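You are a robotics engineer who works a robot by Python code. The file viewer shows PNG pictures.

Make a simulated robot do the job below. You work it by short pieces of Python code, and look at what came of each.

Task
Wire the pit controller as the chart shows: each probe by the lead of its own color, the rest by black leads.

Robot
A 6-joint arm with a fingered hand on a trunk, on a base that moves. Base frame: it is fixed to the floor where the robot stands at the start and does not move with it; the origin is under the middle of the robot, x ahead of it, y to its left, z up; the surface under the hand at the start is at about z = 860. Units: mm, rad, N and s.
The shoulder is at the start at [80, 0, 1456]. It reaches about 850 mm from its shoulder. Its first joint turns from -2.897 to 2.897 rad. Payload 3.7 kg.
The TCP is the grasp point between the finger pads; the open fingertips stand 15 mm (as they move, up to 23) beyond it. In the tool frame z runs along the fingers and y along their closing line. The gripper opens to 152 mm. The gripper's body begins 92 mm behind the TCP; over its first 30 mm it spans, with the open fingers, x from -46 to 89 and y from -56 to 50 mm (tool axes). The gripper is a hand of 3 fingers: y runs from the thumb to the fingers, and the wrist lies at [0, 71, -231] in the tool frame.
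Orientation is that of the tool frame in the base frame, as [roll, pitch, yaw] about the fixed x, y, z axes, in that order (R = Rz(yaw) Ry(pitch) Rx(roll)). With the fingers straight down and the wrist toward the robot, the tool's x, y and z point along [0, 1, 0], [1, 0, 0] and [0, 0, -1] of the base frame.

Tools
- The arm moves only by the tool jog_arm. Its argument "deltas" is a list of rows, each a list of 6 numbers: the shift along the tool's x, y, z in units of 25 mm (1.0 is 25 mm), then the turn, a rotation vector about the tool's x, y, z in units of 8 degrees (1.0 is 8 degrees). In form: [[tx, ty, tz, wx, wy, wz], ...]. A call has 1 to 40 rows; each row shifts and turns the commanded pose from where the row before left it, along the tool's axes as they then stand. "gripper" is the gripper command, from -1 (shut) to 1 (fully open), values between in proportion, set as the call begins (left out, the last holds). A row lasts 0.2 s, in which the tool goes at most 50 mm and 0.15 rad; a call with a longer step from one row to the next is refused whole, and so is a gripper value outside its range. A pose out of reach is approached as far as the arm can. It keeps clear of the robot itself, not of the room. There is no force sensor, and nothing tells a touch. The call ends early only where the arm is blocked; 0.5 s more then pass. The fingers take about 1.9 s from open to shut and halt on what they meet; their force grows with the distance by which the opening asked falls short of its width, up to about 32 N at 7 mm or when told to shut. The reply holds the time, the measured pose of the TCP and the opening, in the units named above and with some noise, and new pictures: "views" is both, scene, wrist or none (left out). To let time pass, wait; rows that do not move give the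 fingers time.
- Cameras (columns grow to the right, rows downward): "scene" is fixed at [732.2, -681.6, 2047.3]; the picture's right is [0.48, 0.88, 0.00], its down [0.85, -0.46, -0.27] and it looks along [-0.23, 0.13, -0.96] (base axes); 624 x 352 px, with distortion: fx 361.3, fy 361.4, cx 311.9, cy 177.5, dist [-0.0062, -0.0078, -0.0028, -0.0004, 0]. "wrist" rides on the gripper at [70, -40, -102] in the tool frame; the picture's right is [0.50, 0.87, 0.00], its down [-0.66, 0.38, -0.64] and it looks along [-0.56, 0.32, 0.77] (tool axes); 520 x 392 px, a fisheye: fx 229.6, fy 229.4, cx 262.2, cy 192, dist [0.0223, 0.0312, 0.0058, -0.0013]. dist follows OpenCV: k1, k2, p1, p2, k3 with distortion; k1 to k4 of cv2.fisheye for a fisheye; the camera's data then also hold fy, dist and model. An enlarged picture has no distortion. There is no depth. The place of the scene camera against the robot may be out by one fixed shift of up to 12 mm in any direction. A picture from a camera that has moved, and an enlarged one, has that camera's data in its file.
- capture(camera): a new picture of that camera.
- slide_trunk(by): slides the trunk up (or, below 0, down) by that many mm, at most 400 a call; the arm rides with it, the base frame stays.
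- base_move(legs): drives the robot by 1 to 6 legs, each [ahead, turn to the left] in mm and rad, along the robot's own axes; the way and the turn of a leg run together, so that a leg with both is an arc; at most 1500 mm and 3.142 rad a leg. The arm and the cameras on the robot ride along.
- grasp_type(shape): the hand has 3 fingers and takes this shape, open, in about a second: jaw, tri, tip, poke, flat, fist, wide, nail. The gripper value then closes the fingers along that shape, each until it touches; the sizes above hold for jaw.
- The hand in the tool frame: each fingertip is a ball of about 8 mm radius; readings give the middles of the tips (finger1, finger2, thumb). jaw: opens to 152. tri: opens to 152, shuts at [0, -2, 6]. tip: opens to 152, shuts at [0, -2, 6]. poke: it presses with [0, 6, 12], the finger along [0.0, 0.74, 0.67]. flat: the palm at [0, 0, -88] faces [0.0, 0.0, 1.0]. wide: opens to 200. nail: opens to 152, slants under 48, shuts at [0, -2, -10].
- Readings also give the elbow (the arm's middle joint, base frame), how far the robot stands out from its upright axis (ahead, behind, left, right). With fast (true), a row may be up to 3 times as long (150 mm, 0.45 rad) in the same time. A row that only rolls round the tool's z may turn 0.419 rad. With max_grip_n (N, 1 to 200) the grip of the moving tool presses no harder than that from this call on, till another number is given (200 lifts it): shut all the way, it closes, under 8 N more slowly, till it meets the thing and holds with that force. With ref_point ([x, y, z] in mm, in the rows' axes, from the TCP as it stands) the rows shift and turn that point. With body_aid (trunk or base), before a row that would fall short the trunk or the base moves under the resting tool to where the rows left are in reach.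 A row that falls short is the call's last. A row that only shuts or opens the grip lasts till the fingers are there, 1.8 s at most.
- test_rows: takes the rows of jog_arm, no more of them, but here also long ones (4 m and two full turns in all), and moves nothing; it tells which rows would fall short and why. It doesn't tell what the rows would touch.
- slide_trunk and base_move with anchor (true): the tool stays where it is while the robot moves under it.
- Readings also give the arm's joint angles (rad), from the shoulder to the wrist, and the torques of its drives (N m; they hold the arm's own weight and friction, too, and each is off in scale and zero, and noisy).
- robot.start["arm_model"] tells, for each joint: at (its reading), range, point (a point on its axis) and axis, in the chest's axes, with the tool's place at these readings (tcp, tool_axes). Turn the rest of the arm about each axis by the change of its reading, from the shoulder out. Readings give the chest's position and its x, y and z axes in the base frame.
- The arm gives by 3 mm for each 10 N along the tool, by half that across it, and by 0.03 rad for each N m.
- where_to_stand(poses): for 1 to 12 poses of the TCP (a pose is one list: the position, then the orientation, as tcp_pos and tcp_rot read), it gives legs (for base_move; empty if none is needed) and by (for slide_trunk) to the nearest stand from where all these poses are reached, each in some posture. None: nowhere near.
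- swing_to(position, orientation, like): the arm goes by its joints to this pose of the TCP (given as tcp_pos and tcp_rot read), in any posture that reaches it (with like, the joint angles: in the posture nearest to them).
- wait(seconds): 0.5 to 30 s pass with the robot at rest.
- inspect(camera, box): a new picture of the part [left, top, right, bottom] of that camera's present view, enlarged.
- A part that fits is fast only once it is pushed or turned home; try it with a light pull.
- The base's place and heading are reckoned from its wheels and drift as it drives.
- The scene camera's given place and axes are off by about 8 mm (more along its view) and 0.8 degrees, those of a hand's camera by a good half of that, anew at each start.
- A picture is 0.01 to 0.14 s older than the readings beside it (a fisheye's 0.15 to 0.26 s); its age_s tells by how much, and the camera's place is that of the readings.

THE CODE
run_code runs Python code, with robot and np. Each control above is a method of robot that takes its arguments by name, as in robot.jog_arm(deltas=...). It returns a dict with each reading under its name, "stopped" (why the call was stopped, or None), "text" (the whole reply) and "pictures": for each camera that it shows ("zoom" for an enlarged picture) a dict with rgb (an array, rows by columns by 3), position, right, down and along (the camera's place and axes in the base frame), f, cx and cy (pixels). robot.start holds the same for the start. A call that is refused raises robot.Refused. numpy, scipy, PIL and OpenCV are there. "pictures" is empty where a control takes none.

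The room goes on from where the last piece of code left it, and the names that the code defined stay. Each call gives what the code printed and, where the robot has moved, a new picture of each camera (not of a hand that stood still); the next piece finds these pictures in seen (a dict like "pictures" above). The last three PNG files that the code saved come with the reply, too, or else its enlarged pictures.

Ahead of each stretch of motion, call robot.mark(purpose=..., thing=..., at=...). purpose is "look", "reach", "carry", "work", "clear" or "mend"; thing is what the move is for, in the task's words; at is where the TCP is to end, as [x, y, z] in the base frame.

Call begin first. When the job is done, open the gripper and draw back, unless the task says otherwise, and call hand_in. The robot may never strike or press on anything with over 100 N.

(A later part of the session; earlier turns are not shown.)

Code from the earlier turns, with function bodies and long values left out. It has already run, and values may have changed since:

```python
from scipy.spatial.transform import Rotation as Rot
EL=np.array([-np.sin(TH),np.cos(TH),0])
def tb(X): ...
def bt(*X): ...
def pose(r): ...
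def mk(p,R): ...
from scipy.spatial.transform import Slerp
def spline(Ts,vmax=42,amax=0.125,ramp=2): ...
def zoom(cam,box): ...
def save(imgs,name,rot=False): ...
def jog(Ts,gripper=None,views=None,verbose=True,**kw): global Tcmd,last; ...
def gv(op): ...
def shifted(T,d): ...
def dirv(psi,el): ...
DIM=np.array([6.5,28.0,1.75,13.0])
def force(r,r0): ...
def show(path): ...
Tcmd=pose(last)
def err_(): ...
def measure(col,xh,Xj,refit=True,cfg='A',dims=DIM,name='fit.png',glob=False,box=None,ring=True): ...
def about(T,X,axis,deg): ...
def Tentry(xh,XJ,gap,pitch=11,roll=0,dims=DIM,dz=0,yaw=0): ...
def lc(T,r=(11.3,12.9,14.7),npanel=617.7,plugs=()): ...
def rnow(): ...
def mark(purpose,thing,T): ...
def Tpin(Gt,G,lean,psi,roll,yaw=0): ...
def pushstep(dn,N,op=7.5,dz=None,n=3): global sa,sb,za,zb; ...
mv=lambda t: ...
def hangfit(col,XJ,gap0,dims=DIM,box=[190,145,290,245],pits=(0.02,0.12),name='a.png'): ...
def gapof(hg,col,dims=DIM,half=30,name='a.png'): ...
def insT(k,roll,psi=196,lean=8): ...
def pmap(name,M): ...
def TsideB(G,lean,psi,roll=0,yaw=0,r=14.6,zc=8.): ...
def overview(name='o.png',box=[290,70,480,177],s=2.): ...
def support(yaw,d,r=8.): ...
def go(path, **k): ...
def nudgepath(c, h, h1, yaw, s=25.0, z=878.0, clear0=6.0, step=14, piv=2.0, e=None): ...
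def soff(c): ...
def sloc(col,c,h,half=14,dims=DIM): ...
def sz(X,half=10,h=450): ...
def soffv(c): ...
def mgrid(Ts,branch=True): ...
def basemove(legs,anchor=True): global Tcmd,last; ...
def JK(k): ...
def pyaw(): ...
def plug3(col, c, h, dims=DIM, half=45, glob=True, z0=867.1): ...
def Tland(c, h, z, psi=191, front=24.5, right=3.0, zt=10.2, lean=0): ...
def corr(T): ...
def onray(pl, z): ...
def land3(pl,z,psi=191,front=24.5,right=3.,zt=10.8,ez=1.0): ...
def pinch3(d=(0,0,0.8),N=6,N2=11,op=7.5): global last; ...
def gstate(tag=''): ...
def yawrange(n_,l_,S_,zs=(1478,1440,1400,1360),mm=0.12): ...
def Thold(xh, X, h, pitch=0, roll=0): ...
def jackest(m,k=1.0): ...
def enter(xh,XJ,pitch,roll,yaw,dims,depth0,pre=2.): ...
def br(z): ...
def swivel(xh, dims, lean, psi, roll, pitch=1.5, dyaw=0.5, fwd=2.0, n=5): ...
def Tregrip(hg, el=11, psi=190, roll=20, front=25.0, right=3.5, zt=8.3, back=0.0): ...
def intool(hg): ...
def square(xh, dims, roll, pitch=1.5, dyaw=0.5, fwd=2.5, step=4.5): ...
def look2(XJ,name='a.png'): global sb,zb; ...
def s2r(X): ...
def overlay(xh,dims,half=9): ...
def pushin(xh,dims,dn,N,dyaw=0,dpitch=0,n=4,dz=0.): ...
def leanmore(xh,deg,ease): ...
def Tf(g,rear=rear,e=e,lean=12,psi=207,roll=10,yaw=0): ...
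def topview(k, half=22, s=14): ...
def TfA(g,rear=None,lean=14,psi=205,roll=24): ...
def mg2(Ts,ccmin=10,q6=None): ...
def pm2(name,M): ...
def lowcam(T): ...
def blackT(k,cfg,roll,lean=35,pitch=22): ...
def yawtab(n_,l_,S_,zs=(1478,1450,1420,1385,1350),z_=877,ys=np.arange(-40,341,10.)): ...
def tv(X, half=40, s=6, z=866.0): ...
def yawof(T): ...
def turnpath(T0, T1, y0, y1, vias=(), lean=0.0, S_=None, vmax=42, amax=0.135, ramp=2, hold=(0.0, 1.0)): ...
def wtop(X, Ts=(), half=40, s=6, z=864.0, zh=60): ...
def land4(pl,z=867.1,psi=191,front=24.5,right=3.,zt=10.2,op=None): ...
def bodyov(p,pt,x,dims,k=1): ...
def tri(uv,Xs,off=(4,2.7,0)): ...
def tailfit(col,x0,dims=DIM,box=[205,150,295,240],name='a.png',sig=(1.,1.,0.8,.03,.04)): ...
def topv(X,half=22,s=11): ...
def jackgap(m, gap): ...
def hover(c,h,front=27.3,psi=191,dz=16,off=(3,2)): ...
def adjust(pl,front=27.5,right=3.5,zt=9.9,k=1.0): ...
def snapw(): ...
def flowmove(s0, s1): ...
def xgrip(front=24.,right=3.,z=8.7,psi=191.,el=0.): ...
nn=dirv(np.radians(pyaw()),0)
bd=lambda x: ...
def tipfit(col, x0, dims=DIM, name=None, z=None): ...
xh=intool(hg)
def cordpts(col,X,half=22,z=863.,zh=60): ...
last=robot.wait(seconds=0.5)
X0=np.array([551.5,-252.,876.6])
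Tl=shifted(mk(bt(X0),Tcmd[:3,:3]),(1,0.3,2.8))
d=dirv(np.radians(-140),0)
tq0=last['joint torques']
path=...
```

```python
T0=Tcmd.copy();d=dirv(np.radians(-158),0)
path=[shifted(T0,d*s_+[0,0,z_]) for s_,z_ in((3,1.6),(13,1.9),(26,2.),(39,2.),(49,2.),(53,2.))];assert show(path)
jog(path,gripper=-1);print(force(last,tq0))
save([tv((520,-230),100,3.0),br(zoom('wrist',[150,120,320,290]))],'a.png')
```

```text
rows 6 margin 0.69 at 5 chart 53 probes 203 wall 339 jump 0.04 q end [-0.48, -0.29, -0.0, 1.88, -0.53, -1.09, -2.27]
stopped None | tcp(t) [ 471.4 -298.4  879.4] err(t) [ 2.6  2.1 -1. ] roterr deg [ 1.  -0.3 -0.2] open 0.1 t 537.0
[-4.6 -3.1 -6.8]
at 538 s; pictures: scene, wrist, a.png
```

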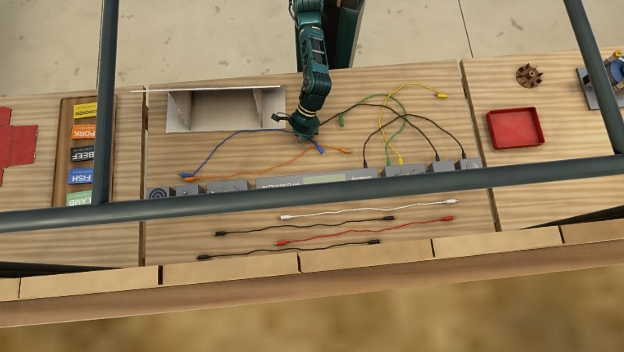

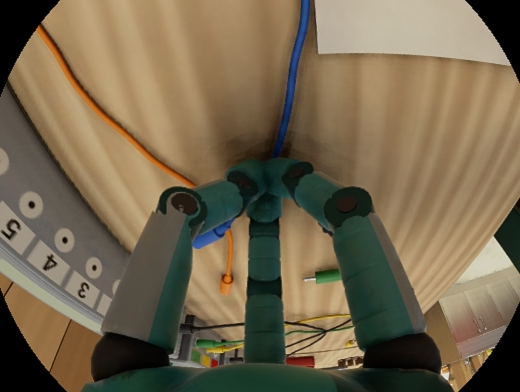

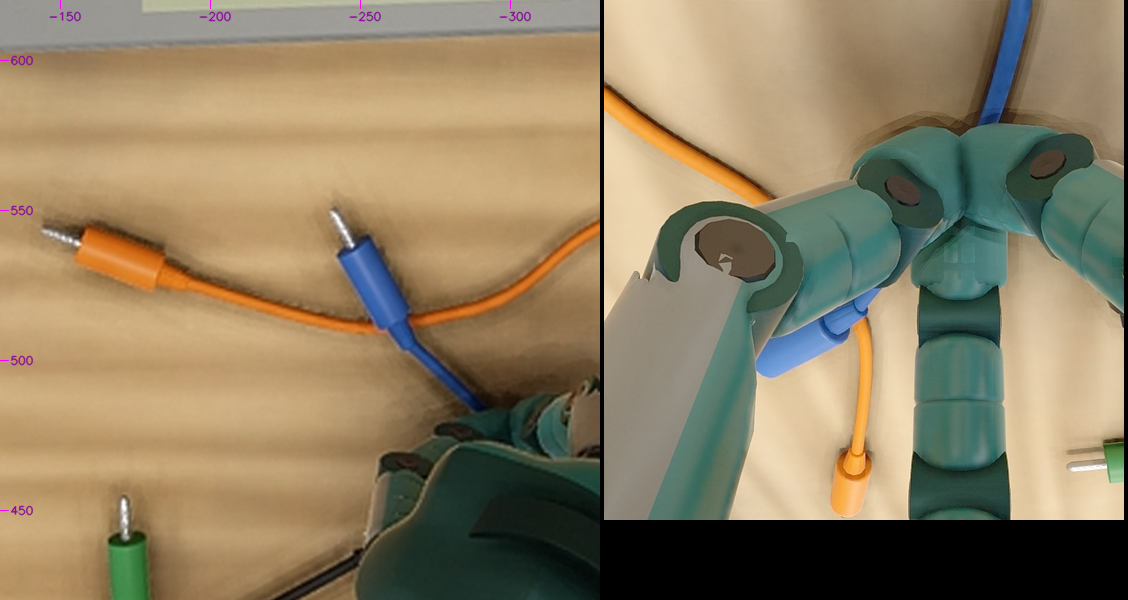

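```python
T0=Tcmd.copy();d=dirv(np.radians(25),0)
path=[shifted(T0,d*s_) for s_ in(6,16,27,37,42)];assert show(path)
jog(path,gripper=-1);print(force(last,tq0))
save([tv((535,-240),60,5.0)],'a.png')
c,h,im=sloc('blue',(557,-240),27);save([im],'b.png')
```

```text
rows 5 margin 0.70 at 0 chart 58 probes 208 wall 347 jump 0.03 q end [-0.55, -0.18, -0.0, 1.78, -0.55, -1.14, -2.22]
stopped None | tcp(t) [ 503.2 -283.9  879. ] err(t) [-3.8 -1.1 -1.4] roterr deg [ 0.7  0.5 -0.2] open 0.1 t 541.3
[ 4.8  1.6 -9.4]
blue scene centre [ 555.7 -239.4] heading 30.3 (37, 0.49) (region [ 555.4 -239.7] 31.3 )
at 542 s; pictures: scene, wrist, a.png, b.png
```

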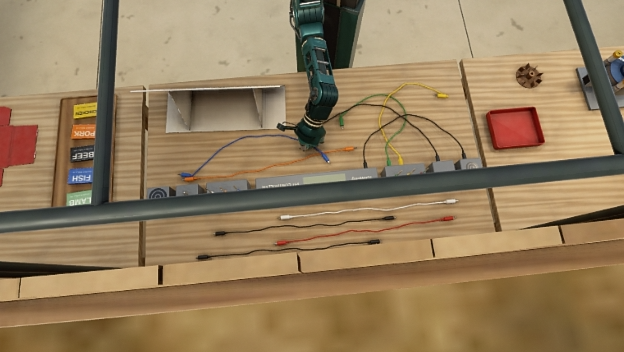

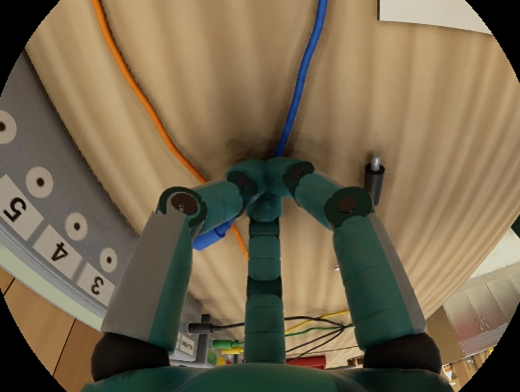

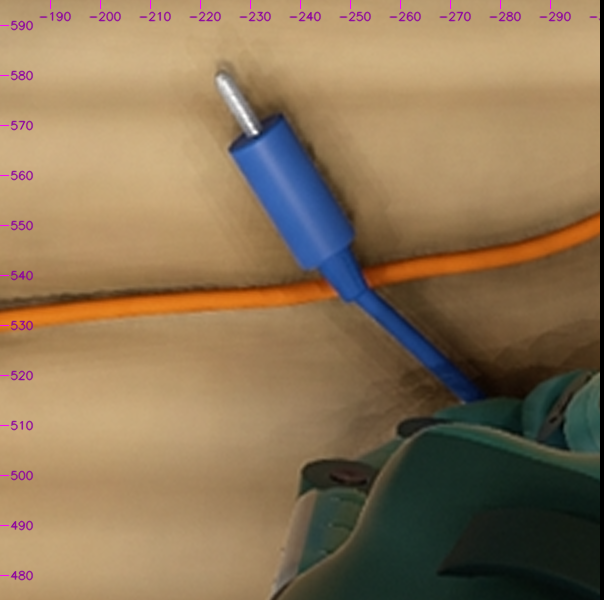

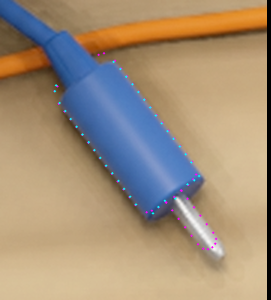

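```python
c=np.array([557.,-238.5]);h=32.
Th=shifted(hover(c,h,front=26,off=(1,2)),(1.5,0.5,4))
mark('reach','blue lead, left plug',shifted(Th,(0,0,-20)))
T1=shifted(Tcmd,(-3,-1,9));path=[T1]+spline([T1,shifted(Tcmd,(6,8,19)),Th],vmax=22,amax=0.135,ramp=1);assert show(path)
jog(path,gripper=gv(29))
pl=plug3('blue',c+(1,2),h,z0=867.3,glob=True)
Tl=Tland(onray(pl,867.1),pl['h'],867.1,191,26.5,3,9.5)
save([pl['im'],wtop(pl['c']-[10,5],[(Tl,22.5),(Tl,13)],45,6,z=863,zh=80)],'a.png')
```

```text
rows 5 margin 0.66 at 4 chart 84 probes 185 wall 305 jump 0.09 q end [-0.69, -0.01, -0.0, 1.68, -0.62, -1.34, -2.02]
stopped None | tcp(t) [ 546.5 -239.9  893.2] err(t) [-1.2 -0.1 -3.9] roterr deg [ 0.7  0.5 -0.1] open 28.5 t 544.2
blue (556.5,-234.7,867.4) h 30.9 | in tool: front 25.2 right 1.1 z 25.8 psi 192.1 (44, 0.22)
at 544 s; pictures: scene, wrist, a.png
```

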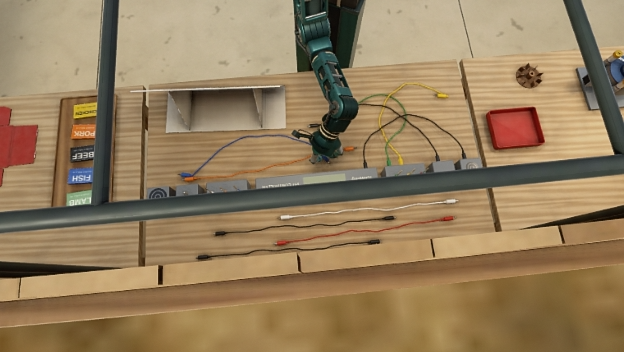

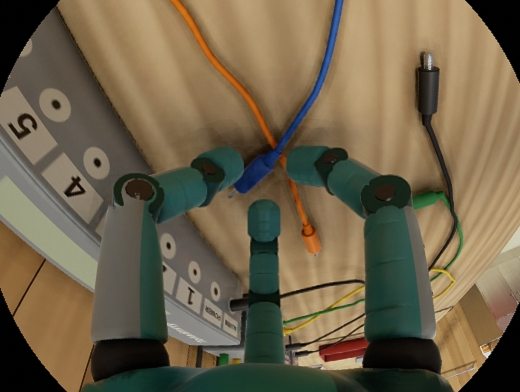

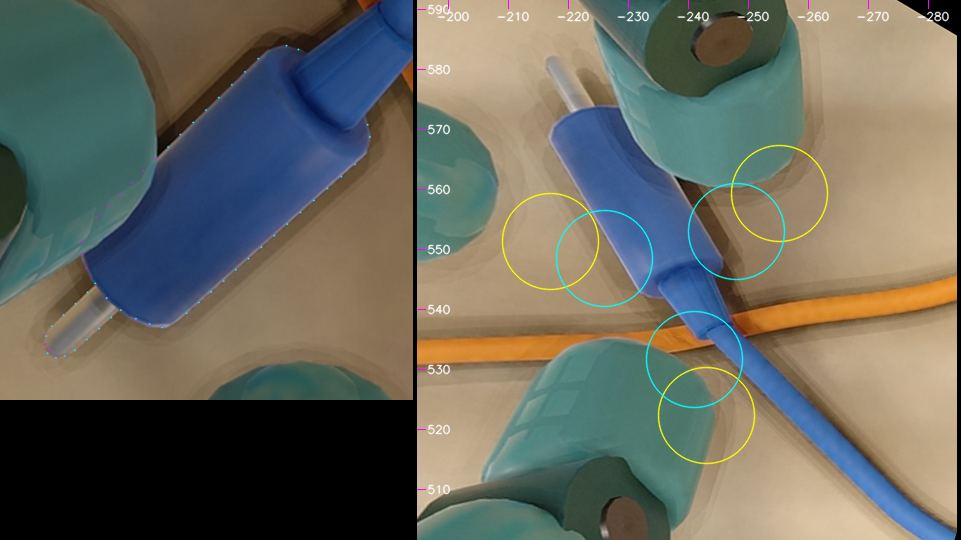

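```python
tq0=last['joint torques'];e0=err_()
land4(pl,z=867.1,psi=191,front=26.3,right=3.2,zt=7.9);print(force(last,tq0),err_()-e0)
pl=plug3('blue',onray(pl,867.1),pl['h'],z0=867.1,glob=True);save([pl['im']],'a.png')
```

```text
rows 4 margin 0.67 at 0 chart 110 probes 183 wall 307 jump 0.03 q end [-0.71, -0.01, -0.0, 1.61, -0.66, -1.3, -1.94]
stopped None | tcp(t) [ 545.1 -236.8  876.2] err(t) [-0.5  1.2 -2.7] roterr deg [ 1.   0.5 -0. ] open 28.6 t 545.2
[ 2.4 -1.5 -6.7] [0.7 1.3 1.2]
blue (557.4,-234.5,867.8) h 31.1 | in tool: front 25.7 right 4.4 z 8.4 psi 190.8 (46, 0.21)
at 545 s; pictures: scene, wrist, a.png
```

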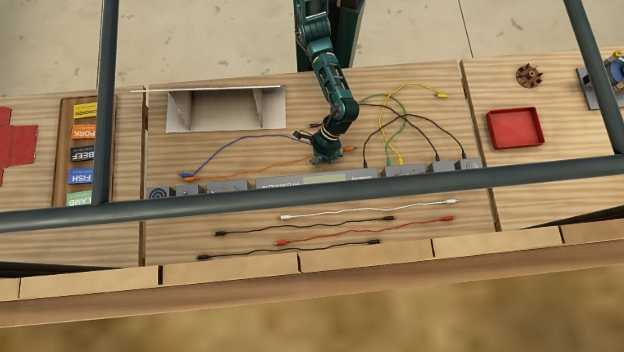

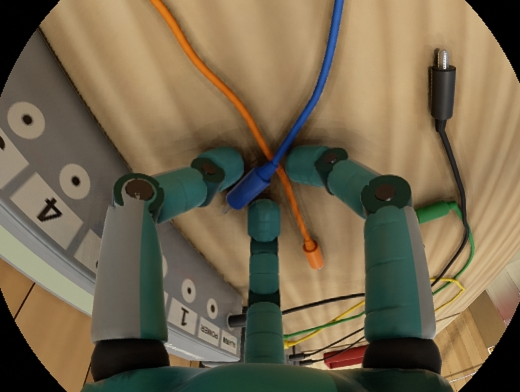

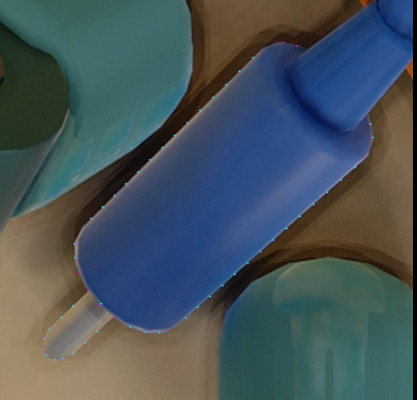

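```python
a_=dirv(np.radians(pl['h']),0);l_=np.array([-a_[1],a_[0],0])
pinch3(d=-a_*0.6-l_*0.7+[0,0,0.5],N=6,op=7.5);i1=zoom('wrist',[205,150,295,240])['rgb']
mark('carry','blue lead, left plug',Thold(xh,JK('j2'),pyaw(),1,10))
jog([shifted(Tcmd,(0,0,z)) for z in(2,5,11,20)],gripper=gv(7.5),max_grip_n=7);gstate()
save([i1,zoom('wrist',[205,150,295,240])['rgb']],'b.png')
xh=tipfit('blue',xgrip(26.5,3.6,9.5,189.5,1),name='a.png')
```

```text
light 15.1 [[10.4, 6.1, 3.6], [-10.0, 5.8, 3.6], [0.0, -15.7, 6.7]] [12.1 11.6 15.7] 874.2
stopped None | tcp(t) [ 543.3 -240.   894.7] err(t) [-2.1 -1.1 -4.7] roterr deg [ 1.   0.5 -0. ] open 13.1 t 547.4
 open 13.1 tips [[7.9, 5.5, 3.9], [-7.6, 4.6, 3.5], [0.0, -15.7, 6.7]] d23 21.9 z 894.7 err -4.7
front 25.9 right 5.7 z 9.6 psi 190.1 el 0.1 (18, 0.34) tip [-37.3 -12.4   9.6]
at 547 s; pictures: scene, wrist, b.png, a.png
```

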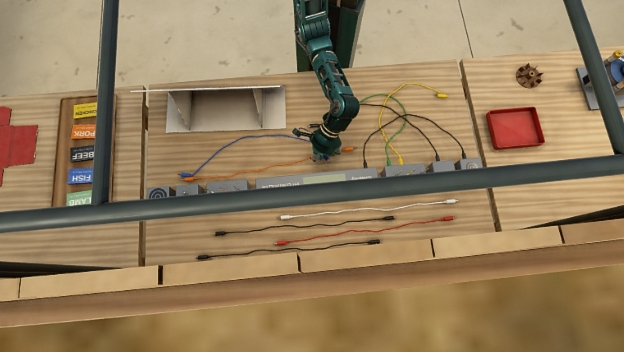

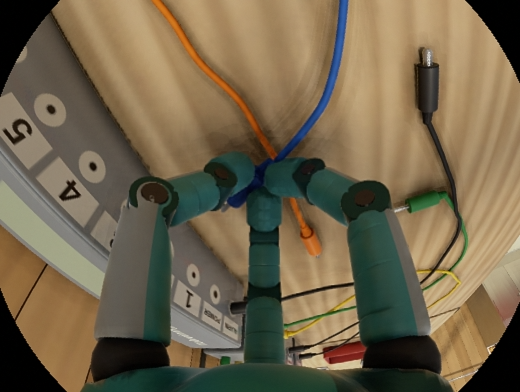

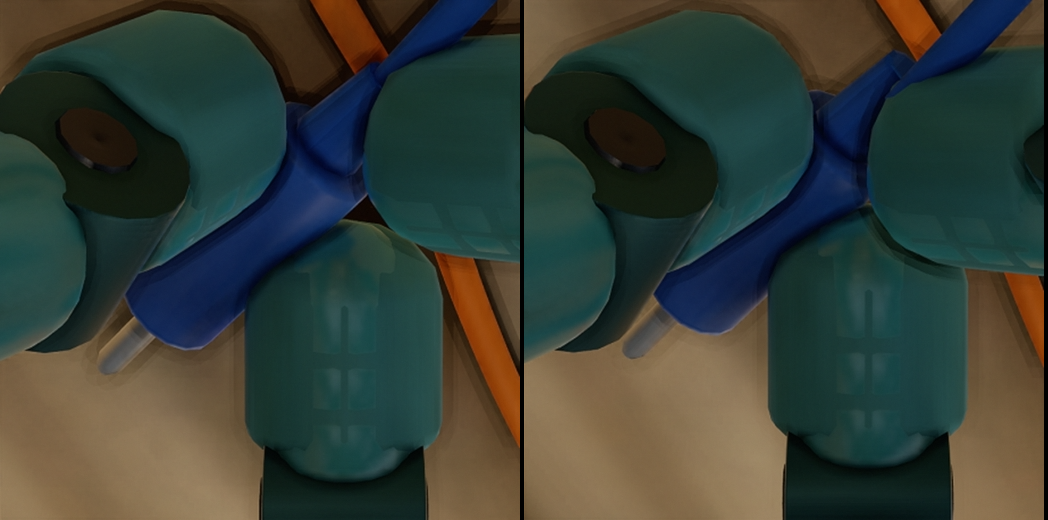

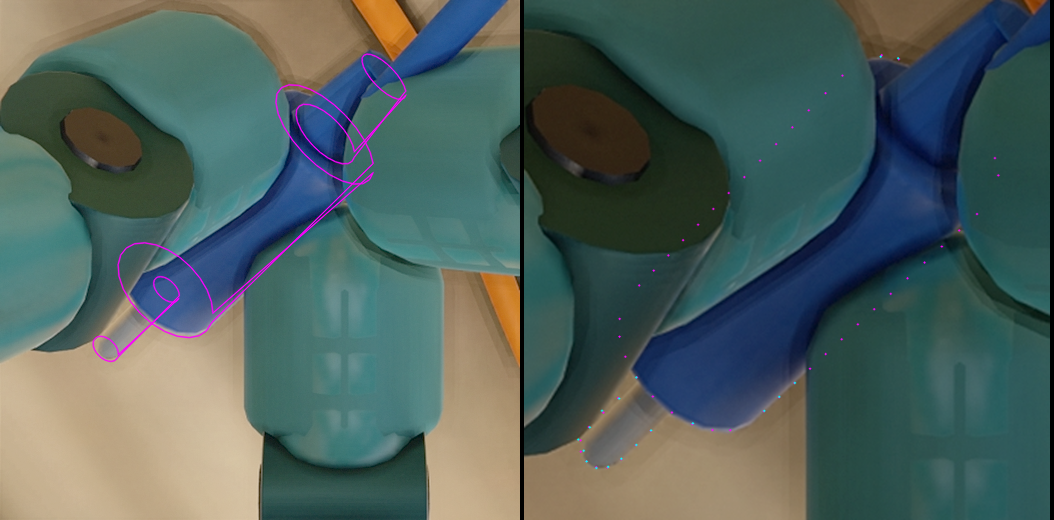

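```python
xh=tipfit('blue',xgrip(27.3,4.4,11.5,189.5,2.5));xh[4]=np.radians(3)
XJ=np.array([625.6,-217.6,899.6]);RO=18
Tp=shifted(Tentry(xh,XJ,8,4,RO,DIM,yaw=pyaw()+1),(1.5,0.5,5))
path=spline([Tcmd,mk(bt(556,-228,907),Slerp([0,1],Rot.from_matrix([Tcmd[:3,:3],Tp[:3,:3]]))(0.6).as_matrix()),shifted(Tp,(-8,0,0.5)),Tp],vmax=18,amax=0.12,ramp=2);assert show(path)
jog(path);gstate()
xh=tipfit('blue',xh)
m=measure('blue',xh,XJ,refit=False,dims=DIM,box=[185,160,275,250],name='a.png')
save([topv(XJ+[-28,0,0])],'b.png')
```

```text
front 27.5 right 4.5 z 11.4 psi 190.6 el -0.1 (15, 0.23) tip [-39.  -11.9  11.4]
rows 8 margin 0.47 at 6 chart 88 probes 179 wall 290 jump 0.08 q end [-0.56, 0.07, 0.0, 1.67, -0.4, -1.54, -1.61]
stopped None | tcp(t) [ 577.5 -215.8  909.1] err(t) [ 0.3  0.9 -3.1] roterr deg [0.9 0.6 0.1] open 13.1 t 549.3
 open 13.1 tips [[7.9, 5.5, 3.9], [-7.6, 4.6, 3.5], [0.0, -15.7, 6.7]] d23 21.9 z 909.1 err -3.1
front 26.7 right 5.0 z 10.8 psi 189.8 el 0.1 (21, 0.29) tip [-38.3 -11.7  10.8]
front [-25.5  -9.5  10.8] psi 189.8 el 0.1 tip [-38.3 -11.7  10.8] (20, 0.34)
jack [ 623.1 -219.8  903.2] (31, 26, 0.27) tip-jack [-4.7  3.4 -0.9] plug yaw 0.9 pitch 7.0
at 549 s; pictures: scene, wrist, a.png, b.png
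```

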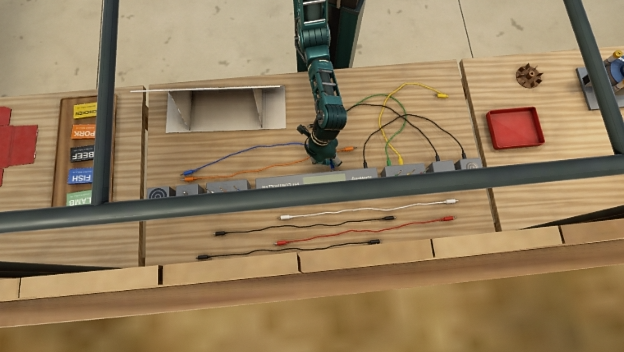

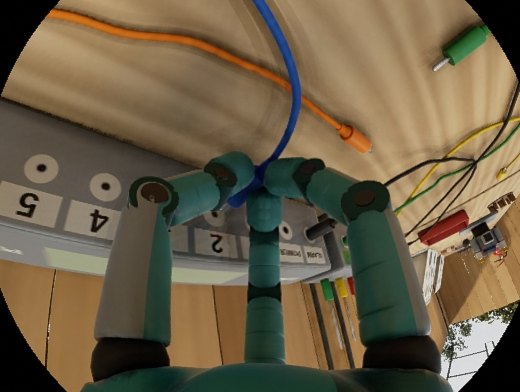

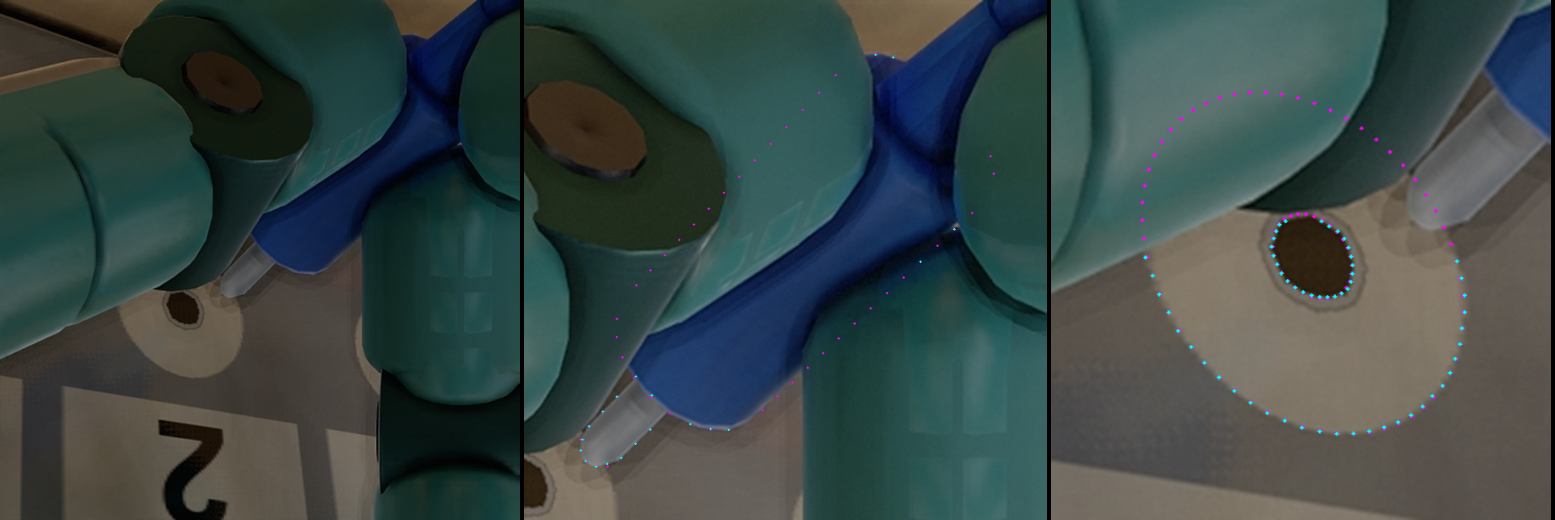

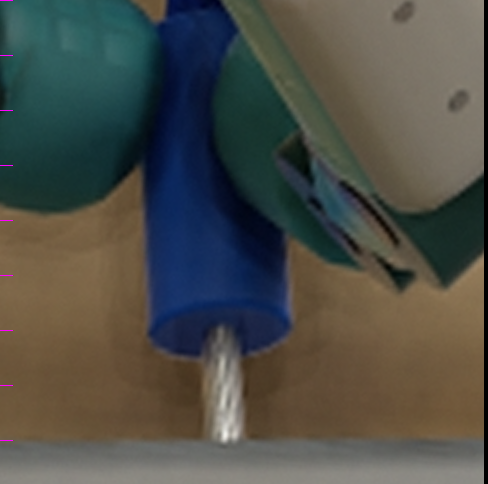

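```python
XJ=jackgap(m,6.3)
tq0=last['joint torques'];e0=err_()
Ts=[corr(Tentry(xh,XJ+[0,0,dz],g,pit,RO,DIM,yaw=pyaw()+0.3)) for g,pit,dz in((5,5.5,0),(3,4.8,0),(1,4.8,0),(-1.5,4.8,0),(-4.5,4.8,0.2),(-7.5,4.8,0.3),(-9.5,4.8,0.4))]
mark('work','blue lead plug in jack 2',Ts[-1]);assert show(Ts)
jog(Ts)
print('F',force(last,tq0),'err',err_()-e0,lc(pose(last),r=(10.7,12.4,15.5),npanel=XJ[0]));gstate()
save([zoom('wrist',[195,160,275,240])['rgb'][:484],topv(XJ+[-28,0,0])],'a.png')
```

```text
ray [ 0.7  0.5 -0.5] jack [ 624.8 -218.6  902.1] tip-jack [-6.4  2.2  0.2]
rows 7 margin 0.43 at 1 chart 87 probes 173 wall 271 jump 0.01 q end [-0.56, 0.13, 0.0, 1.6, -0.41, -1.57, -1.61]
stopped None | tcp(t) [ 589.8 -217.6  908.5] err(t) [-3.5  0.7 -5.2] roterr deg [1.2 0.9 0. ] open 13.1 t 551.0
F [6.  1.1 1.3] err [-3.8 -0.3 -2.1] [-0.5 30.1]
 open 13.1 tips [[8.2, 4.7, 3.0], [-7.6, 4.6, 3.5], [0.0, -15.7, 6.7]] d23 21.9 z 908.5 err -5.2
at 551 s; pictures: scene, wrist, a.png
```

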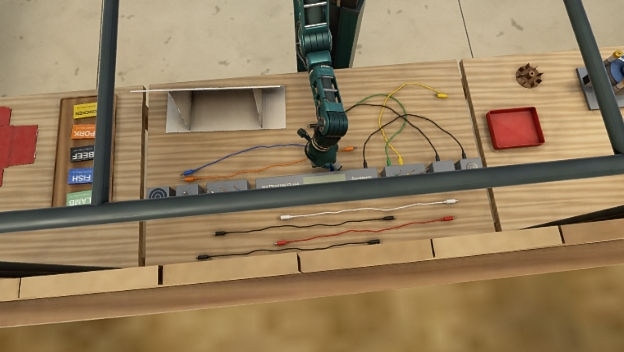

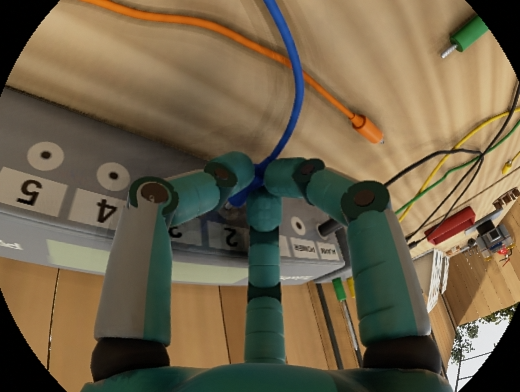

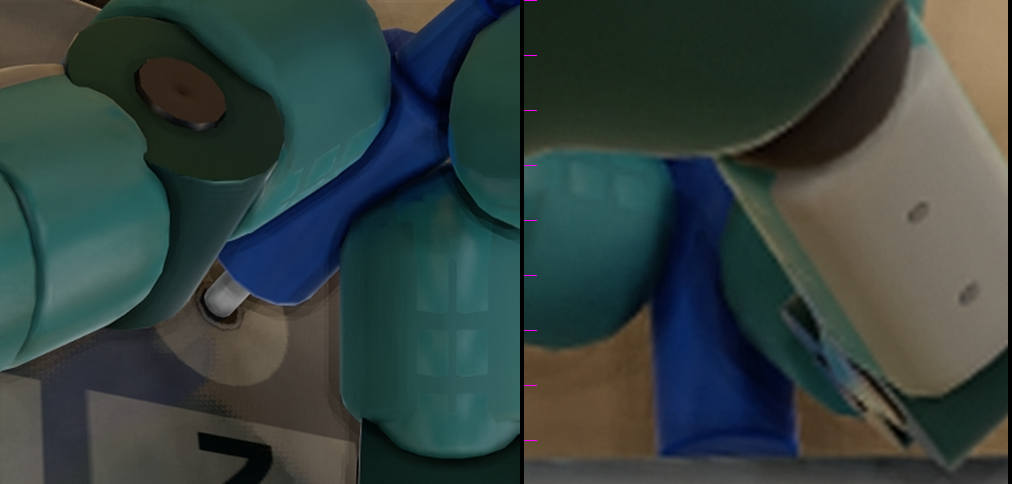

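```python
import inspect as _ins, linecache
import re
ks=[k for k in linecache.cache if 'code' in k and re.search(r'code\d+',k)]
ks.sort(key=lambda k:int(re.search(r'code(\d+)',k).group(1)))
print(len(ks),ks[-3:])
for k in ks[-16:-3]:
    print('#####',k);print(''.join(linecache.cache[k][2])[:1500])
```

```text
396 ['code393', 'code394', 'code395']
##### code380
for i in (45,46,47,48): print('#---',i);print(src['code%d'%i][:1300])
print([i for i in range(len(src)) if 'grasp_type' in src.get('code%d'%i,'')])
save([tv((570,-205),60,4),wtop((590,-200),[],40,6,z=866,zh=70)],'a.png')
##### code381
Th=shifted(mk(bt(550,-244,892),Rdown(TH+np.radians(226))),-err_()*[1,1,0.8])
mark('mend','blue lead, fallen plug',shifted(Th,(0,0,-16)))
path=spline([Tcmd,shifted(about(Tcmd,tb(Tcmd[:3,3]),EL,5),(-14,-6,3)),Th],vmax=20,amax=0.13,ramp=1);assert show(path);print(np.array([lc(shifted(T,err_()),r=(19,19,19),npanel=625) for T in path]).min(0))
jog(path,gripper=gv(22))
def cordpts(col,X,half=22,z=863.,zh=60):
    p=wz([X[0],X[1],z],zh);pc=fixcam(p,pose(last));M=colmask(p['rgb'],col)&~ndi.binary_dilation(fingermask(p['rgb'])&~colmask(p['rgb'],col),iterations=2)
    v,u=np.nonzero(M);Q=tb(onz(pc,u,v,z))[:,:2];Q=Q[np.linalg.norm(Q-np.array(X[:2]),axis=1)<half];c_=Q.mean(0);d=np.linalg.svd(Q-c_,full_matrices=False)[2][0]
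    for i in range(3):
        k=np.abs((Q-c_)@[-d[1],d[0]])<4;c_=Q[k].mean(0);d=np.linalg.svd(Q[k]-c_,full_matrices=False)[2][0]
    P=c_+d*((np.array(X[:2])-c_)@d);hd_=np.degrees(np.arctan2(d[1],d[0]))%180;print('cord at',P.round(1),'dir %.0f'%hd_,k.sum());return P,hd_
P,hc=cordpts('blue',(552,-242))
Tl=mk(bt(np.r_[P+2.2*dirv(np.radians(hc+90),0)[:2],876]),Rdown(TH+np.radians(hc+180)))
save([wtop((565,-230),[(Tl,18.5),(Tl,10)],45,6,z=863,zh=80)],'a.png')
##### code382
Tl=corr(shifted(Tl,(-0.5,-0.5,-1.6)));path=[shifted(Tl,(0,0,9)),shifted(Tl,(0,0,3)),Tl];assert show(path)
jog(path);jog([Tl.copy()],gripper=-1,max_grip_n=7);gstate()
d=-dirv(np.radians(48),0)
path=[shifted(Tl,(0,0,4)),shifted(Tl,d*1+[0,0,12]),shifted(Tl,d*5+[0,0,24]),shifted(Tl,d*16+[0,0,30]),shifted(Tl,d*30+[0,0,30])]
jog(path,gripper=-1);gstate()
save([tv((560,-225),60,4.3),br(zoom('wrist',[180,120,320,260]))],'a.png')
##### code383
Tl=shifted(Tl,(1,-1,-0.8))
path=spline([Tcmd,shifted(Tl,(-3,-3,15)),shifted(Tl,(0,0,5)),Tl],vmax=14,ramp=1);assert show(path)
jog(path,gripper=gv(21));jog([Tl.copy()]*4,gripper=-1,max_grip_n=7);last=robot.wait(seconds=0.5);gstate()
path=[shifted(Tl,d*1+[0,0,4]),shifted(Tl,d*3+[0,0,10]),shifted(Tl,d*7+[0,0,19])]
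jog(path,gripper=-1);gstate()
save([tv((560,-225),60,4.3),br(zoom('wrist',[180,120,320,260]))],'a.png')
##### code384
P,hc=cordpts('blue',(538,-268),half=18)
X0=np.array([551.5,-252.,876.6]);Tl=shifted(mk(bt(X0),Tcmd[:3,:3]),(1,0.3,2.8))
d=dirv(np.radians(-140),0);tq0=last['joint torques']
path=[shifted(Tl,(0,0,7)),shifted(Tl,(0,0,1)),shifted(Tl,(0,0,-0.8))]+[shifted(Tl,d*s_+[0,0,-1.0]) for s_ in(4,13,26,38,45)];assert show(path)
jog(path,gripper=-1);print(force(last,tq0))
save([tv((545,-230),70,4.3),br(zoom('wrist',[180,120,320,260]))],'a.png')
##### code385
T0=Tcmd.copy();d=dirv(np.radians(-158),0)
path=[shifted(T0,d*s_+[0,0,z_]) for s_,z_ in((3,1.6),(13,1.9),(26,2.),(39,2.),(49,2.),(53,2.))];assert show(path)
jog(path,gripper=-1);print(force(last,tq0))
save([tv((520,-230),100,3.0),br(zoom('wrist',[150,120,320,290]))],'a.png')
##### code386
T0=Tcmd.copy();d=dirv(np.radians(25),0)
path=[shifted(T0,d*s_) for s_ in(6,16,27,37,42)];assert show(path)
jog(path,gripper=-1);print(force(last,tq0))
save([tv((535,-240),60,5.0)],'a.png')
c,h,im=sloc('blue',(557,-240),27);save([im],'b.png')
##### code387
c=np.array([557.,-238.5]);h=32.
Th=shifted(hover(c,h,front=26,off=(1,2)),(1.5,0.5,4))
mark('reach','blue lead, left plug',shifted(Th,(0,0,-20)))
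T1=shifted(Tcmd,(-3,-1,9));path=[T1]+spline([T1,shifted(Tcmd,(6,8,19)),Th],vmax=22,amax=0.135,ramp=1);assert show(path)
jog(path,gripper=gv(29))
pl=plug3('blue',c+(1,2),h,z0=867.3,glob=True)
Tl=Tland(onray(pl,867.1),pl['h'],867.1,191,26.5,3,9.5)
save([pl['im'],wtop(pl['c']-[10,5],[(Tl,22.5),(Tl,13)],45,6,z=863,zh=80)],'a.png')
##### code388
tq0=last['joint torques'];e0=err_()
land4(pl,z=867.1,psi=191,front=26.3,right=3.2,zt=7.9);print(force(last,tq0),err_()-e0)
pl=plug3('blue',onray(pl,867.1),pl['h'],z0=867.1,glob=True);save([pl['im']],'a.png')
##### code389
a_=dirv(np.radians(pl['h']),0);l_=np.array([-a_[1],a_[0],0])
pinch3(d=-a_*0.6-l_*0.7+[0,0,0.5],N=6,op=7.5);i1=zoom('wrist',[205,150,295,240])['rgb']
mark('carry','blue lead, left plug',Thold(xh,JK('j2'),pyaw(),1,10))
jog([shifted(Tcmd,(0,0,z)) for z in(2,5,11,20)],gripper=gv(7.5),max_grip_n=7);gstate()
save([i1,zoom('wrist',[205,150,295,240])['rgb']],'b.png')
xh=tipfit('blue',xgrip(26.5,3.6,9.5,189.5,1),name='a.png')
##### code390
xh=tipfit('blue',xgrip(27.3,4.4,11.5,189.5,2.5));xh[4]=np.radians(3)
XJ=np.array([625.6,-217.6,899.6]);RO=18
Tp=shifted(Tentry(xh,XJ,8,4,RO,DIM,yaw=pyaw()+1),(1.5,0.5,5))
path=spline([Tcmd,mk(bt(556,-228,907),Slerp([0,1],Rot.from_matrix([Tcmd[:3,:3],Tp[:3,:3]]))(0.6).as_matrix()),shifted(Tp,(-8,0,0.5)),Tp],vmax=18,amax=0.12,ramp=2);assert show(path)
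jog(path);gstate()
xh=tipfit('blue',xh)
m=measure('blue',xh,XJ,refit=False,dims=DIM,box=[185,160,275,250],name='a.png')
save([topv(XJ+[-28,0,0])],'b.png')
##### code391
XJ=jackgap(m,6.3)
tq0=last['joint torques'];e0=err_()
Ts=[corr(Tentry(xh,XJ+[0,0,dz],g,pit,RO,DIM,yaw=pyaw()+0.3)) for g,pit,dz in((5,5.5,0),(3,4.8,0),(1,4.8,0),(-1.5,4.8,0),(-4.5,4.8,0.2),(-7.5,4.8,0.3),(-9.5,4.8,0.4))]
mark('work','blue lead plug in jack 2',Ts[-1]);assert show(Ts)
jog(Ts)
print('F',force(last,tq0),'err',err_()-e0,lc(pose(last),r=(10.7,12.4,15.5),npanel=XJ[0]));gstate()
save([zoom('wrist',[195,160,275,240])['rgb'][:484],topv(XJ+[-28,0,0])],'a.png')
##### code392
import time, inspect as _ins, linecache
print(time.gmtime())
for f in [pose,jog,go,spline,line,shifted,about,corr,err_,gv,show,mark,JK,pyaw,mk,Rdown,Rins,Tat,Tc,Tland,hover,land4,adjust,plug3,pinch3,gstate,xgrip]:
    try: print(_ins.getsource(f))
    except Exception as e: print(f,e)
at 551 s; pictures: none, as the robot has not moved
```

```python
overview('o.png')
save([br(zoom('wrist',[185,150,285,250])),topv(XJ+[-28,0,0])],'a.png')
print(force(last,tq0),err_()-e0,xh,XJ)
```

```text
[6.  1.1 1.3] [-3.8 -0.3 -2.1] [-25.5  -9.5  10.8   3.3   0. ] [ 624.8 -218.6  902.1]
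at 551 s; pictures: o.png, a.png
```

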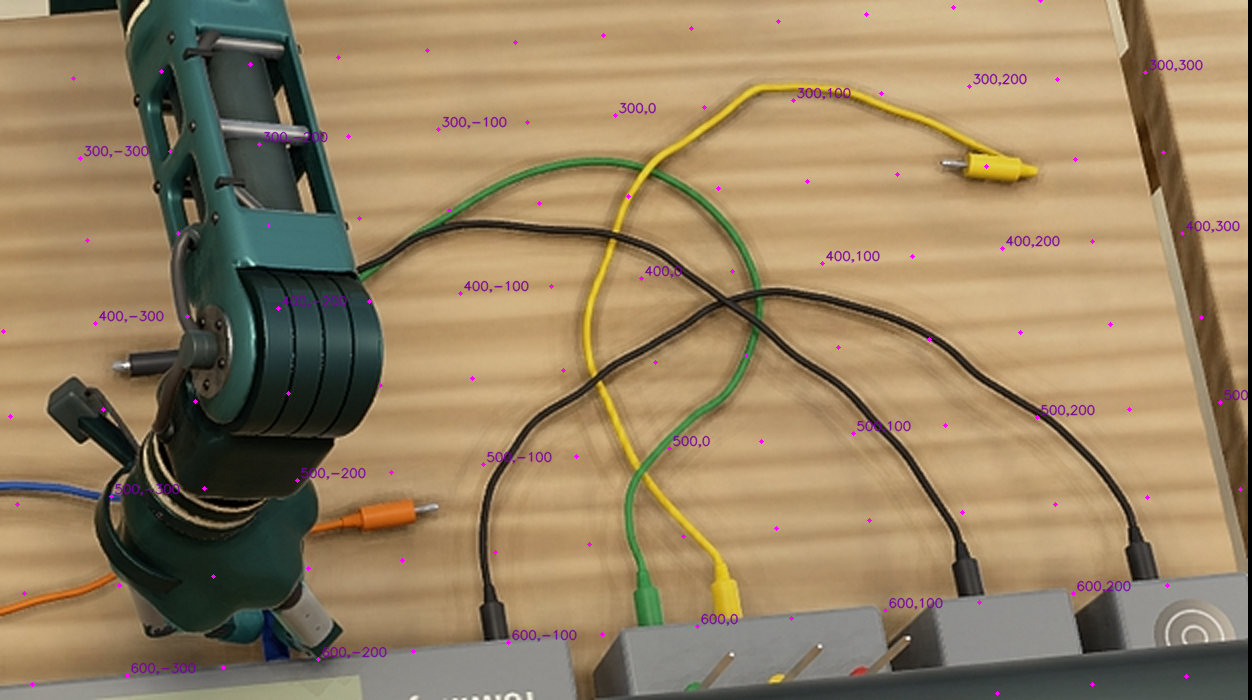

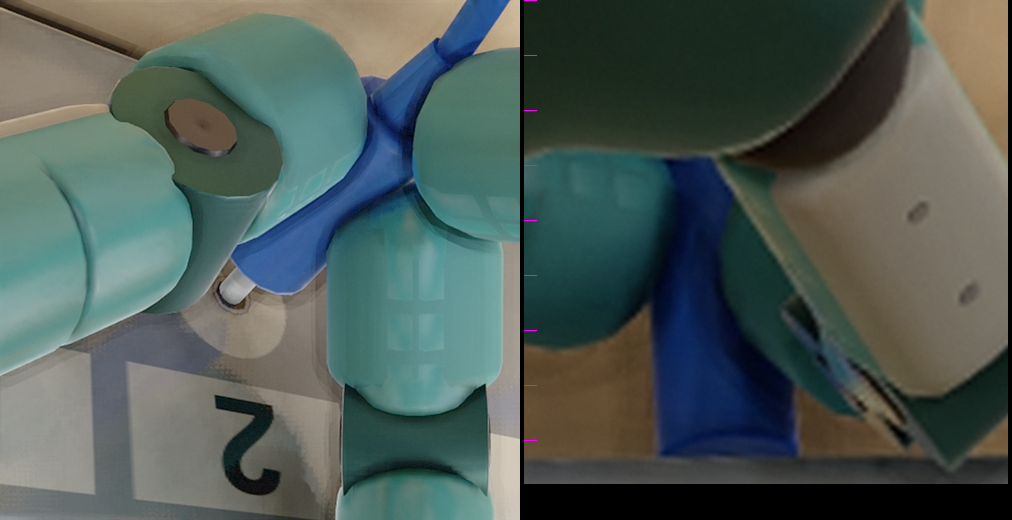

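```python
allsrc={int(re.search(r'code(\d+)',k).group(1)):''.join(linecache.cache[k][2]) for k in ks}
idx=[i for i in sorted(allsrc) if 'TfA' in allsrc[i] or 'Tf(' in allsrc[i] or 'leanmore(' in allsrc[i]]
print(idx)
for i in [j for j in range(322,376) if j in allsrc and ('Tf' in allsrc[j] or 'leanmore' in allsrc[j] or 'pushin(' in allsrc[j])]:
    print('#####',i);print(allsrc[i][:1300])
```

```text
[245, 246, 280, 285, 286, 287, 289, 290, 291, 292, 295, 296, 297, 298]
##### 375
import linecache
ks=[k for k in linecache.cache if not k.endswith('.py')];print(len(ks),ks[:3],ks[-3:])
src={k:''.join(linecache.cache[k][2]) for k in ks if len(linecache.cache[k])>2}
for i,(k,s_) in enumerate(src.items()):
    if ('Tfk' in s_ or 'hangfit' in s_ or 'Tentry' in s_) and i<175: print(i,k,len(s_),[w for w in('yellow','green','black') if w in s_])
at 551 s; pictures: none, as the robot has not moved
```

```python
for i in [286,287,289,290,291,292,296,297,298]:
    print('#####',i);print(allsrc[i][:900])
idx=[i for i in sorted(allsrc) if 300<i<376 and ('controller' in allsrc[i] or "'work'" in allsrc[i])];print(idx)
for i in idx[:12]: print('#####',i);print(allsrc[i][:700])
```

```text
##### 286
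tq0=last['joint torques'];e0=err_()
d=np.array([0,-1.5,-2.3])
path=[shifted(Tf(g),d) for g in (3,0,-3,-6,-9,-11,-11)]
jog(path,gripper=gv(9),max_grip_n=15)
print('F',force(last,tq0),'err',err_()-e0);relfork(hg);gstate()
save([sz(XJ+[-25,0,5],10,520)],'a.png')
##### 287
jog([shifted(Tf(-14),d)]*2,gripper=gv(9),max_grip_n=15)
print('F',force(last,tq0),'err',err_()-e0);relfork(hg)
Tb=shifted(Tf(14),(0,-8,14))
mark('clear','black lead plug in POWER box',Tb)
jog([shifted(Tf(-8),d),shifted(Tf(-1),d)],gripper=gv(9),verbose=False)
jog([shifted(Tf(2),d),shifted(Tf(5),d),shifted(Tf(9),(0,-3,2)),shifted(Tf(12),(0,-6,9)),Tb],gripper=gv(38))
hg=hangfit('black',XJ,0.5,BD,pits=(0.0,0.04),box=[185,170,285,270])
g=gapof(hg,'black',BD,name='b.png')
save([sz(XJ+[-15,0,5],10,400),sz(JK('Abox')+[-15,0,5],10,400)],'c.png')
##### 289
mark('mend','black lead plug in POWER box',Tf(-1))
d=np.array([0,0.2,-0.3])
path=spline([Tcmd,shifted(Tf(10),(0,-2,4)),shifted(Tf(7),d)],vmax=9,ramp=1)
jog(path,gripper=gv(20))
jog([Tcmd.copy(),shifted(Tf(5.5),d)],gripper=gv(9),max_grip_n=20)
tq0=last['joint torques'];e0=err_();hg0=dict(rear=rear,a=dirv(np.radians(pyaw()),0));relfork(hg0)
d2=np.array([0,0.9,0.7])
jog([shifted(Tf(2),d),shifted(Tf(-2),d),shifted(Tf(-7),d2),shifted(Tf(-11),d2),shifted(Tf(-14),d2),shifted(Tf(-14),d2)],gripper=gv(9))
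print('F',force(last,tq0),'err',err_()-e0);relfork(hg0);gstate()
save([topview('Pbox',s=11)],'a.png')
##### 290
d3=np.array([0,2.0,1.2])
jog([shifted(Tf(-17),d3),shifted(Tf(-20),d3),shifted(Tf(-20),d3)],gripper=gv(9))
print('F',force(last,tq0),'err',err_()-e0);relfork(hg0);gstate()
save([topview('Pbox',s=11)],'a.png')
##### 291
jog([shifted(Tf(-23),d3),shifted(Tf(-23),d3)],gripper=gv(9))
print('F',force(last,tq0),'err',err_()-e0);relfork(hg0);gstate()
save([topview('Pbox',s=11)],'a.png')
##### 292
Tb=shifted(Tf(16),(0,6,18))
mark('clear','black lead plug in POWER box',Tb)
jog([shifted(Tf(-15),d3),shifted(Tf(-8),d2),shifted(Tf(-3),d2)],gripper=gv(9),verbose=False)
jog([shifted(Tf(0),d2),shifted(Tf(4),d2),shifted(Tf(9),(0,1,2)),shifted(Tf(14),(0,2,10)),Tb],gripper=gv(30))
ims=[]
for k in ['yellow','Pbox','Abox']:
    im=topview(k,s=11).copy();ims.append(im)
save(ims,'a.png')
save([rs(br(wz(JK(k)+[-8,0,0],22)),480) for k in ['Pbox','Abox']],'b.png')
##### 296
e=err_();e[2]-=0.5
rA=np.array([586.,226.0,898.4]);hgA=dict(rear=rA,a=dirv(np.radians(pyaw()),0))
jog([shifted(TfA(9,rA),(0,-1,4)),TfA(7.5,rA)],gripper=gv(22),verbose=False)
jog([TfA(7,rA),TfA(6,rA)],gripper=gv(9),max_grip_n=20)
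tq0=last['joint torques'];e0=err_();relfork(hgA)
save([topview('Abox',s=11),zoom('wrist',[205,150,305,250])['rgb'][:484]],'a.png')
##### 297
dA=np.array([0,0.8,-0.3])
jog([TfA(2,rA),TfA(-2,rA)]+[shifted(TfA(g,rA),dA) for g in(-6,-10,-10)],gripper=gv(9),verbose=False)
print('F',force(last,tq0),'err',err_()-e0);relfork(hgA);i1=topview('Abox',s=11)
jog([shifted(TfA(g,rA),dA) for g in(-14,-18,-21,-21)],gripper=gv(9),verbose=False)
print('F',force(last,tq0),'err',err_()-e0);relfork(hgA);gstate()
save([i1,topview('Abox',s=11)],'a.png')
##### 298
Tb=shifted(TfA(17,rA),(0,-10,30))
mark('clear','black lead plug in ALARM box',Tb)
jog([shifted(TfA(g,rA),dA) for g in(-13,-6,-1)],gripper=gv(9),verbose=False)
jog([TfA(1,rA),TfA(4,rA),shifted(TfA(9,rA),(0,0,2)),shifted(TfA(14,rA),(0,-2,13)),Tb],gripper=gv(30))
save([topview(k,s=11) for k in ['yellow','Pbox','Abox']],'a.png')
save([rs(br(wz(JK(k)+[-8,0,0],22)),480) for k in ['Pbox','Abox']],'b.png')
overview('o.png',box=[130,70,490,270],s=2.5)
[326, 329, 332, 353, 371, 372]
##### 326
XJ=jackgap(m,3.1)
tq0=last['joint torques'];e0=err_();nn=dirv(np.radians(pyaw()),0)
Tq=corr(Tentry(xh,XJ+[0,0,-0.1],2.5,1.5,10,BD,yaw=pyaw()))
mark('work','black lead plug in the controller ALARM jack',shifted(Tq,nn*12))
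path=[Tq]+[shifted(Tq,nn*d_) for d_ in(2,4.5,7,9.5)]
jog(path)
print('F',force(last,tq0),'err',err_()-e0);gstate()
save([zoom('wrist',[195,165,275,245])['rgb'][:484],topv(XJ+[-24,0,0])],'a.png')
##### 329
Tq=Tcmd.copy();p0=tb(pose(last)[:3,3])
jog([shifted(Tq,nn*3.5+[0,-0.3,-0.5])]*2,gripper=gv(7.5),max_grip_n=15)
print('F',force(last,tq0),'moved',tb(pose(last)[:3,3])-p0);i1=topv(XJ+[-24,0,0])
Te=shifted(pose(last),-e0);Te[:3,:3]=Tcmd[:3,:3];Tb=shifted(Te,(-28,-3,26))
mark('clear','black lead plug in the controller ALARM jack',Tb)
jog([shifted(Te,nn*8),shifted(Te,nn*2)],gripper=gv(7.5),verbose=False)
jog([shifted(Te,nn*0.5),Te,shifted(Te,(-4,0,0.5)),shifted(Te,(-12,0,4)),shifted(Te,(-21,-1,14)),Tb],gripper=gv(26))
save([i1,topv(XJ+[-24,0,0]),rs(br(wz(XJ+[-8,0,0],22)),484)],'a.png')
overview('o.png',box=[290,70,490,177],s=2.)
##### 332
T0=Tcmd.copy()
Tend=shifted(T0,(-70,-78,-2.3))
mark('work','blue lead',Tend)
path=[shifted(T0,(0,0,-2.0)),shifted(T0,(-1,-4,-2.3)),shifted(T0,(-5,-13,-2.3)),shifted(T0,(-13,-26,-2.3)),shifted(T0,(-23,-38,-2.3))]
jog(path,gripper=-1);print(force(last,tq0));gstate()
save([tv((540,-160),90,3,z=863)],'a.png')
##### 353
tq0=last['joint torques'];e0=err_();nn=dirv(np.radians(pyaw()),0)
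Ts=[corr(Tentry(xh,XJ+[0,0,dz],g,11.5,rl,DIM,yaw=pyaw()+1)) for g,rl,dz in((3,16,0),(1.5,19,0),(-1,20,0.1),(-3.5,20,0.5),(-6,20,0.9),(-8,20,1.1))]
mark('work','blue lead plug in jack 2',Ts[-1]);assert show(Ts)
jog(Ts)
print('F',force(last,tq0),'err',err_()-e0,lc(pose(last),r=(10.7,12.4,15.5),npanel=XJ[0]));gstate()
save([zoom('wrist',[195,160,275,240])['rgb'][:484],topv(XJ+[-24,0,0])],'a.png')
##### 371
XJ=jackgap(m,8.4)
tq0=last['joint torques'];e0=err_()
Ts=[corr(Tentry(xh,XJ+[0,0,dz],g,pit,rl,DIM,yaw=pyaw()+1)) for g,pit,rl,dz in((6,9.3,15,0),(3,10.3,18,0),(1,10.5,19,0),(-1.5,10.5,19,0),(-4,10.5,19,0.3),(-6.5,10.5,19,0.6))]
mark('work','blue lead plug in jack 2',Ts[-1]);assert show(Ts)
jog(Ts)
print('F',force(last,tq0),'err',err_()-e0,lc(pose(last),r=(10.7,12.4,15.5),npanel=XJ[0]));gstate()
save([zoom('wrist',[195,160,275,240])['rgb'][:484],topv(XJ+[-28,0,0])],'a.png')
##### 372
Te=shifted(pose(last),-e0);Te[:3,:3]=Tcmd[:3,:3]
hg0=dict(hole=np.array([625.,-218,900.6]),gap=11.5,a=dirv(np.radians(0.8),np.radians(14)))
Tg=shifted(Tregrip(hg0,el=13,psi=190,roll=16,front=26,right=4,zt=10.5),-e0)
mark('work','blue lead plug in jack 2',Tg)
jog([shifted(Te,nn*2.5),shifted(Te,nn*1.2)],gripper=gv(7.5),verbose=False)
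path=[Tcmd.copy(),shifted(Te,(0,0,-0.3)),shifted(Te,(-1.5,0,-0.5))]+line(shifted(Te,(-1.5,0,-0.5)),Tg,step=4,astep=0.085);assert show(path)
print([lc(shifted(T_,e0),r=(21,21,21),npanel=625.)[0] for T_ in path])
jog(path,gripper=gv(28))
hg=hangfit('blue',hg0['hole'],11.5,DIM,pits=(0.2,0.3),box=[195,145,290,240]);xh=intool(hg)
save([topv(XJ+[-28,0,0])],'b.png')
at 551 s; pictures: none, as the robot has not moved
```

```python
Gt=xh[:3]-dirv(*xh[3:5])*20.5
Gc=tb(Tcmd[:3,:3]@Gt+Tcmd[:3,3])
path=[shifted(about(Tcmd,Gc,EL,-d_),nn*f_+[0,0,z_]) for d_,f_,z_ in((2.5,0.3,0),(5,1.3,0.2),(7.5,2.8,0.3),(9,4.5,0.4),(9,5.5,0.4))]
print(tb(Tcmd[:3,2]),tb(path[-1][:3,2]));assert show(path)
mark('work','blue lead plug in jack 2',path[-1])
jog(path,gripper=gv(7.5),max_grip_n=7)
print('F',force(last,tq0),'err',err_()-e0,lc(pose(last),r=(10.7,12.4,15.5),npanel=XJ[0]));gstate()
save([br(zoom('wrist',[195,160,275,240]))[:484],topv(XJ+[-28,0,0])],'a.png')
```

```text
[ 0.1  0.3 -1. ] [ 0.2  0.3 -0.9]
rows 5 margin 0.48 at 0 chart 88 probes 174 wall 276 jump 0.04 q end [-0.57, 0.04, 0.0, 1.68, -0.44, -1.41, -1.53]
stopped None | tcp(t) [ 590.  -216.7  907.3] err(t) [-7.2  1.4 -5.5] roterr deg [ 0.7  1.2 -0. ] open 13.2 t 552.1
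F [11.2  0.3 -2.9] err [-7.5  0.4 -2.4] [ 4.8 29.6]
 open 13.2 tips [[8.2, 4.7, 3.0], [-7.5, 4.7, 5.1], [0.0, -15.7, 6.7]] d23 21.8 z 907.3 err -5.5
at 552 s; pictures: scene, wrist, a.png
```

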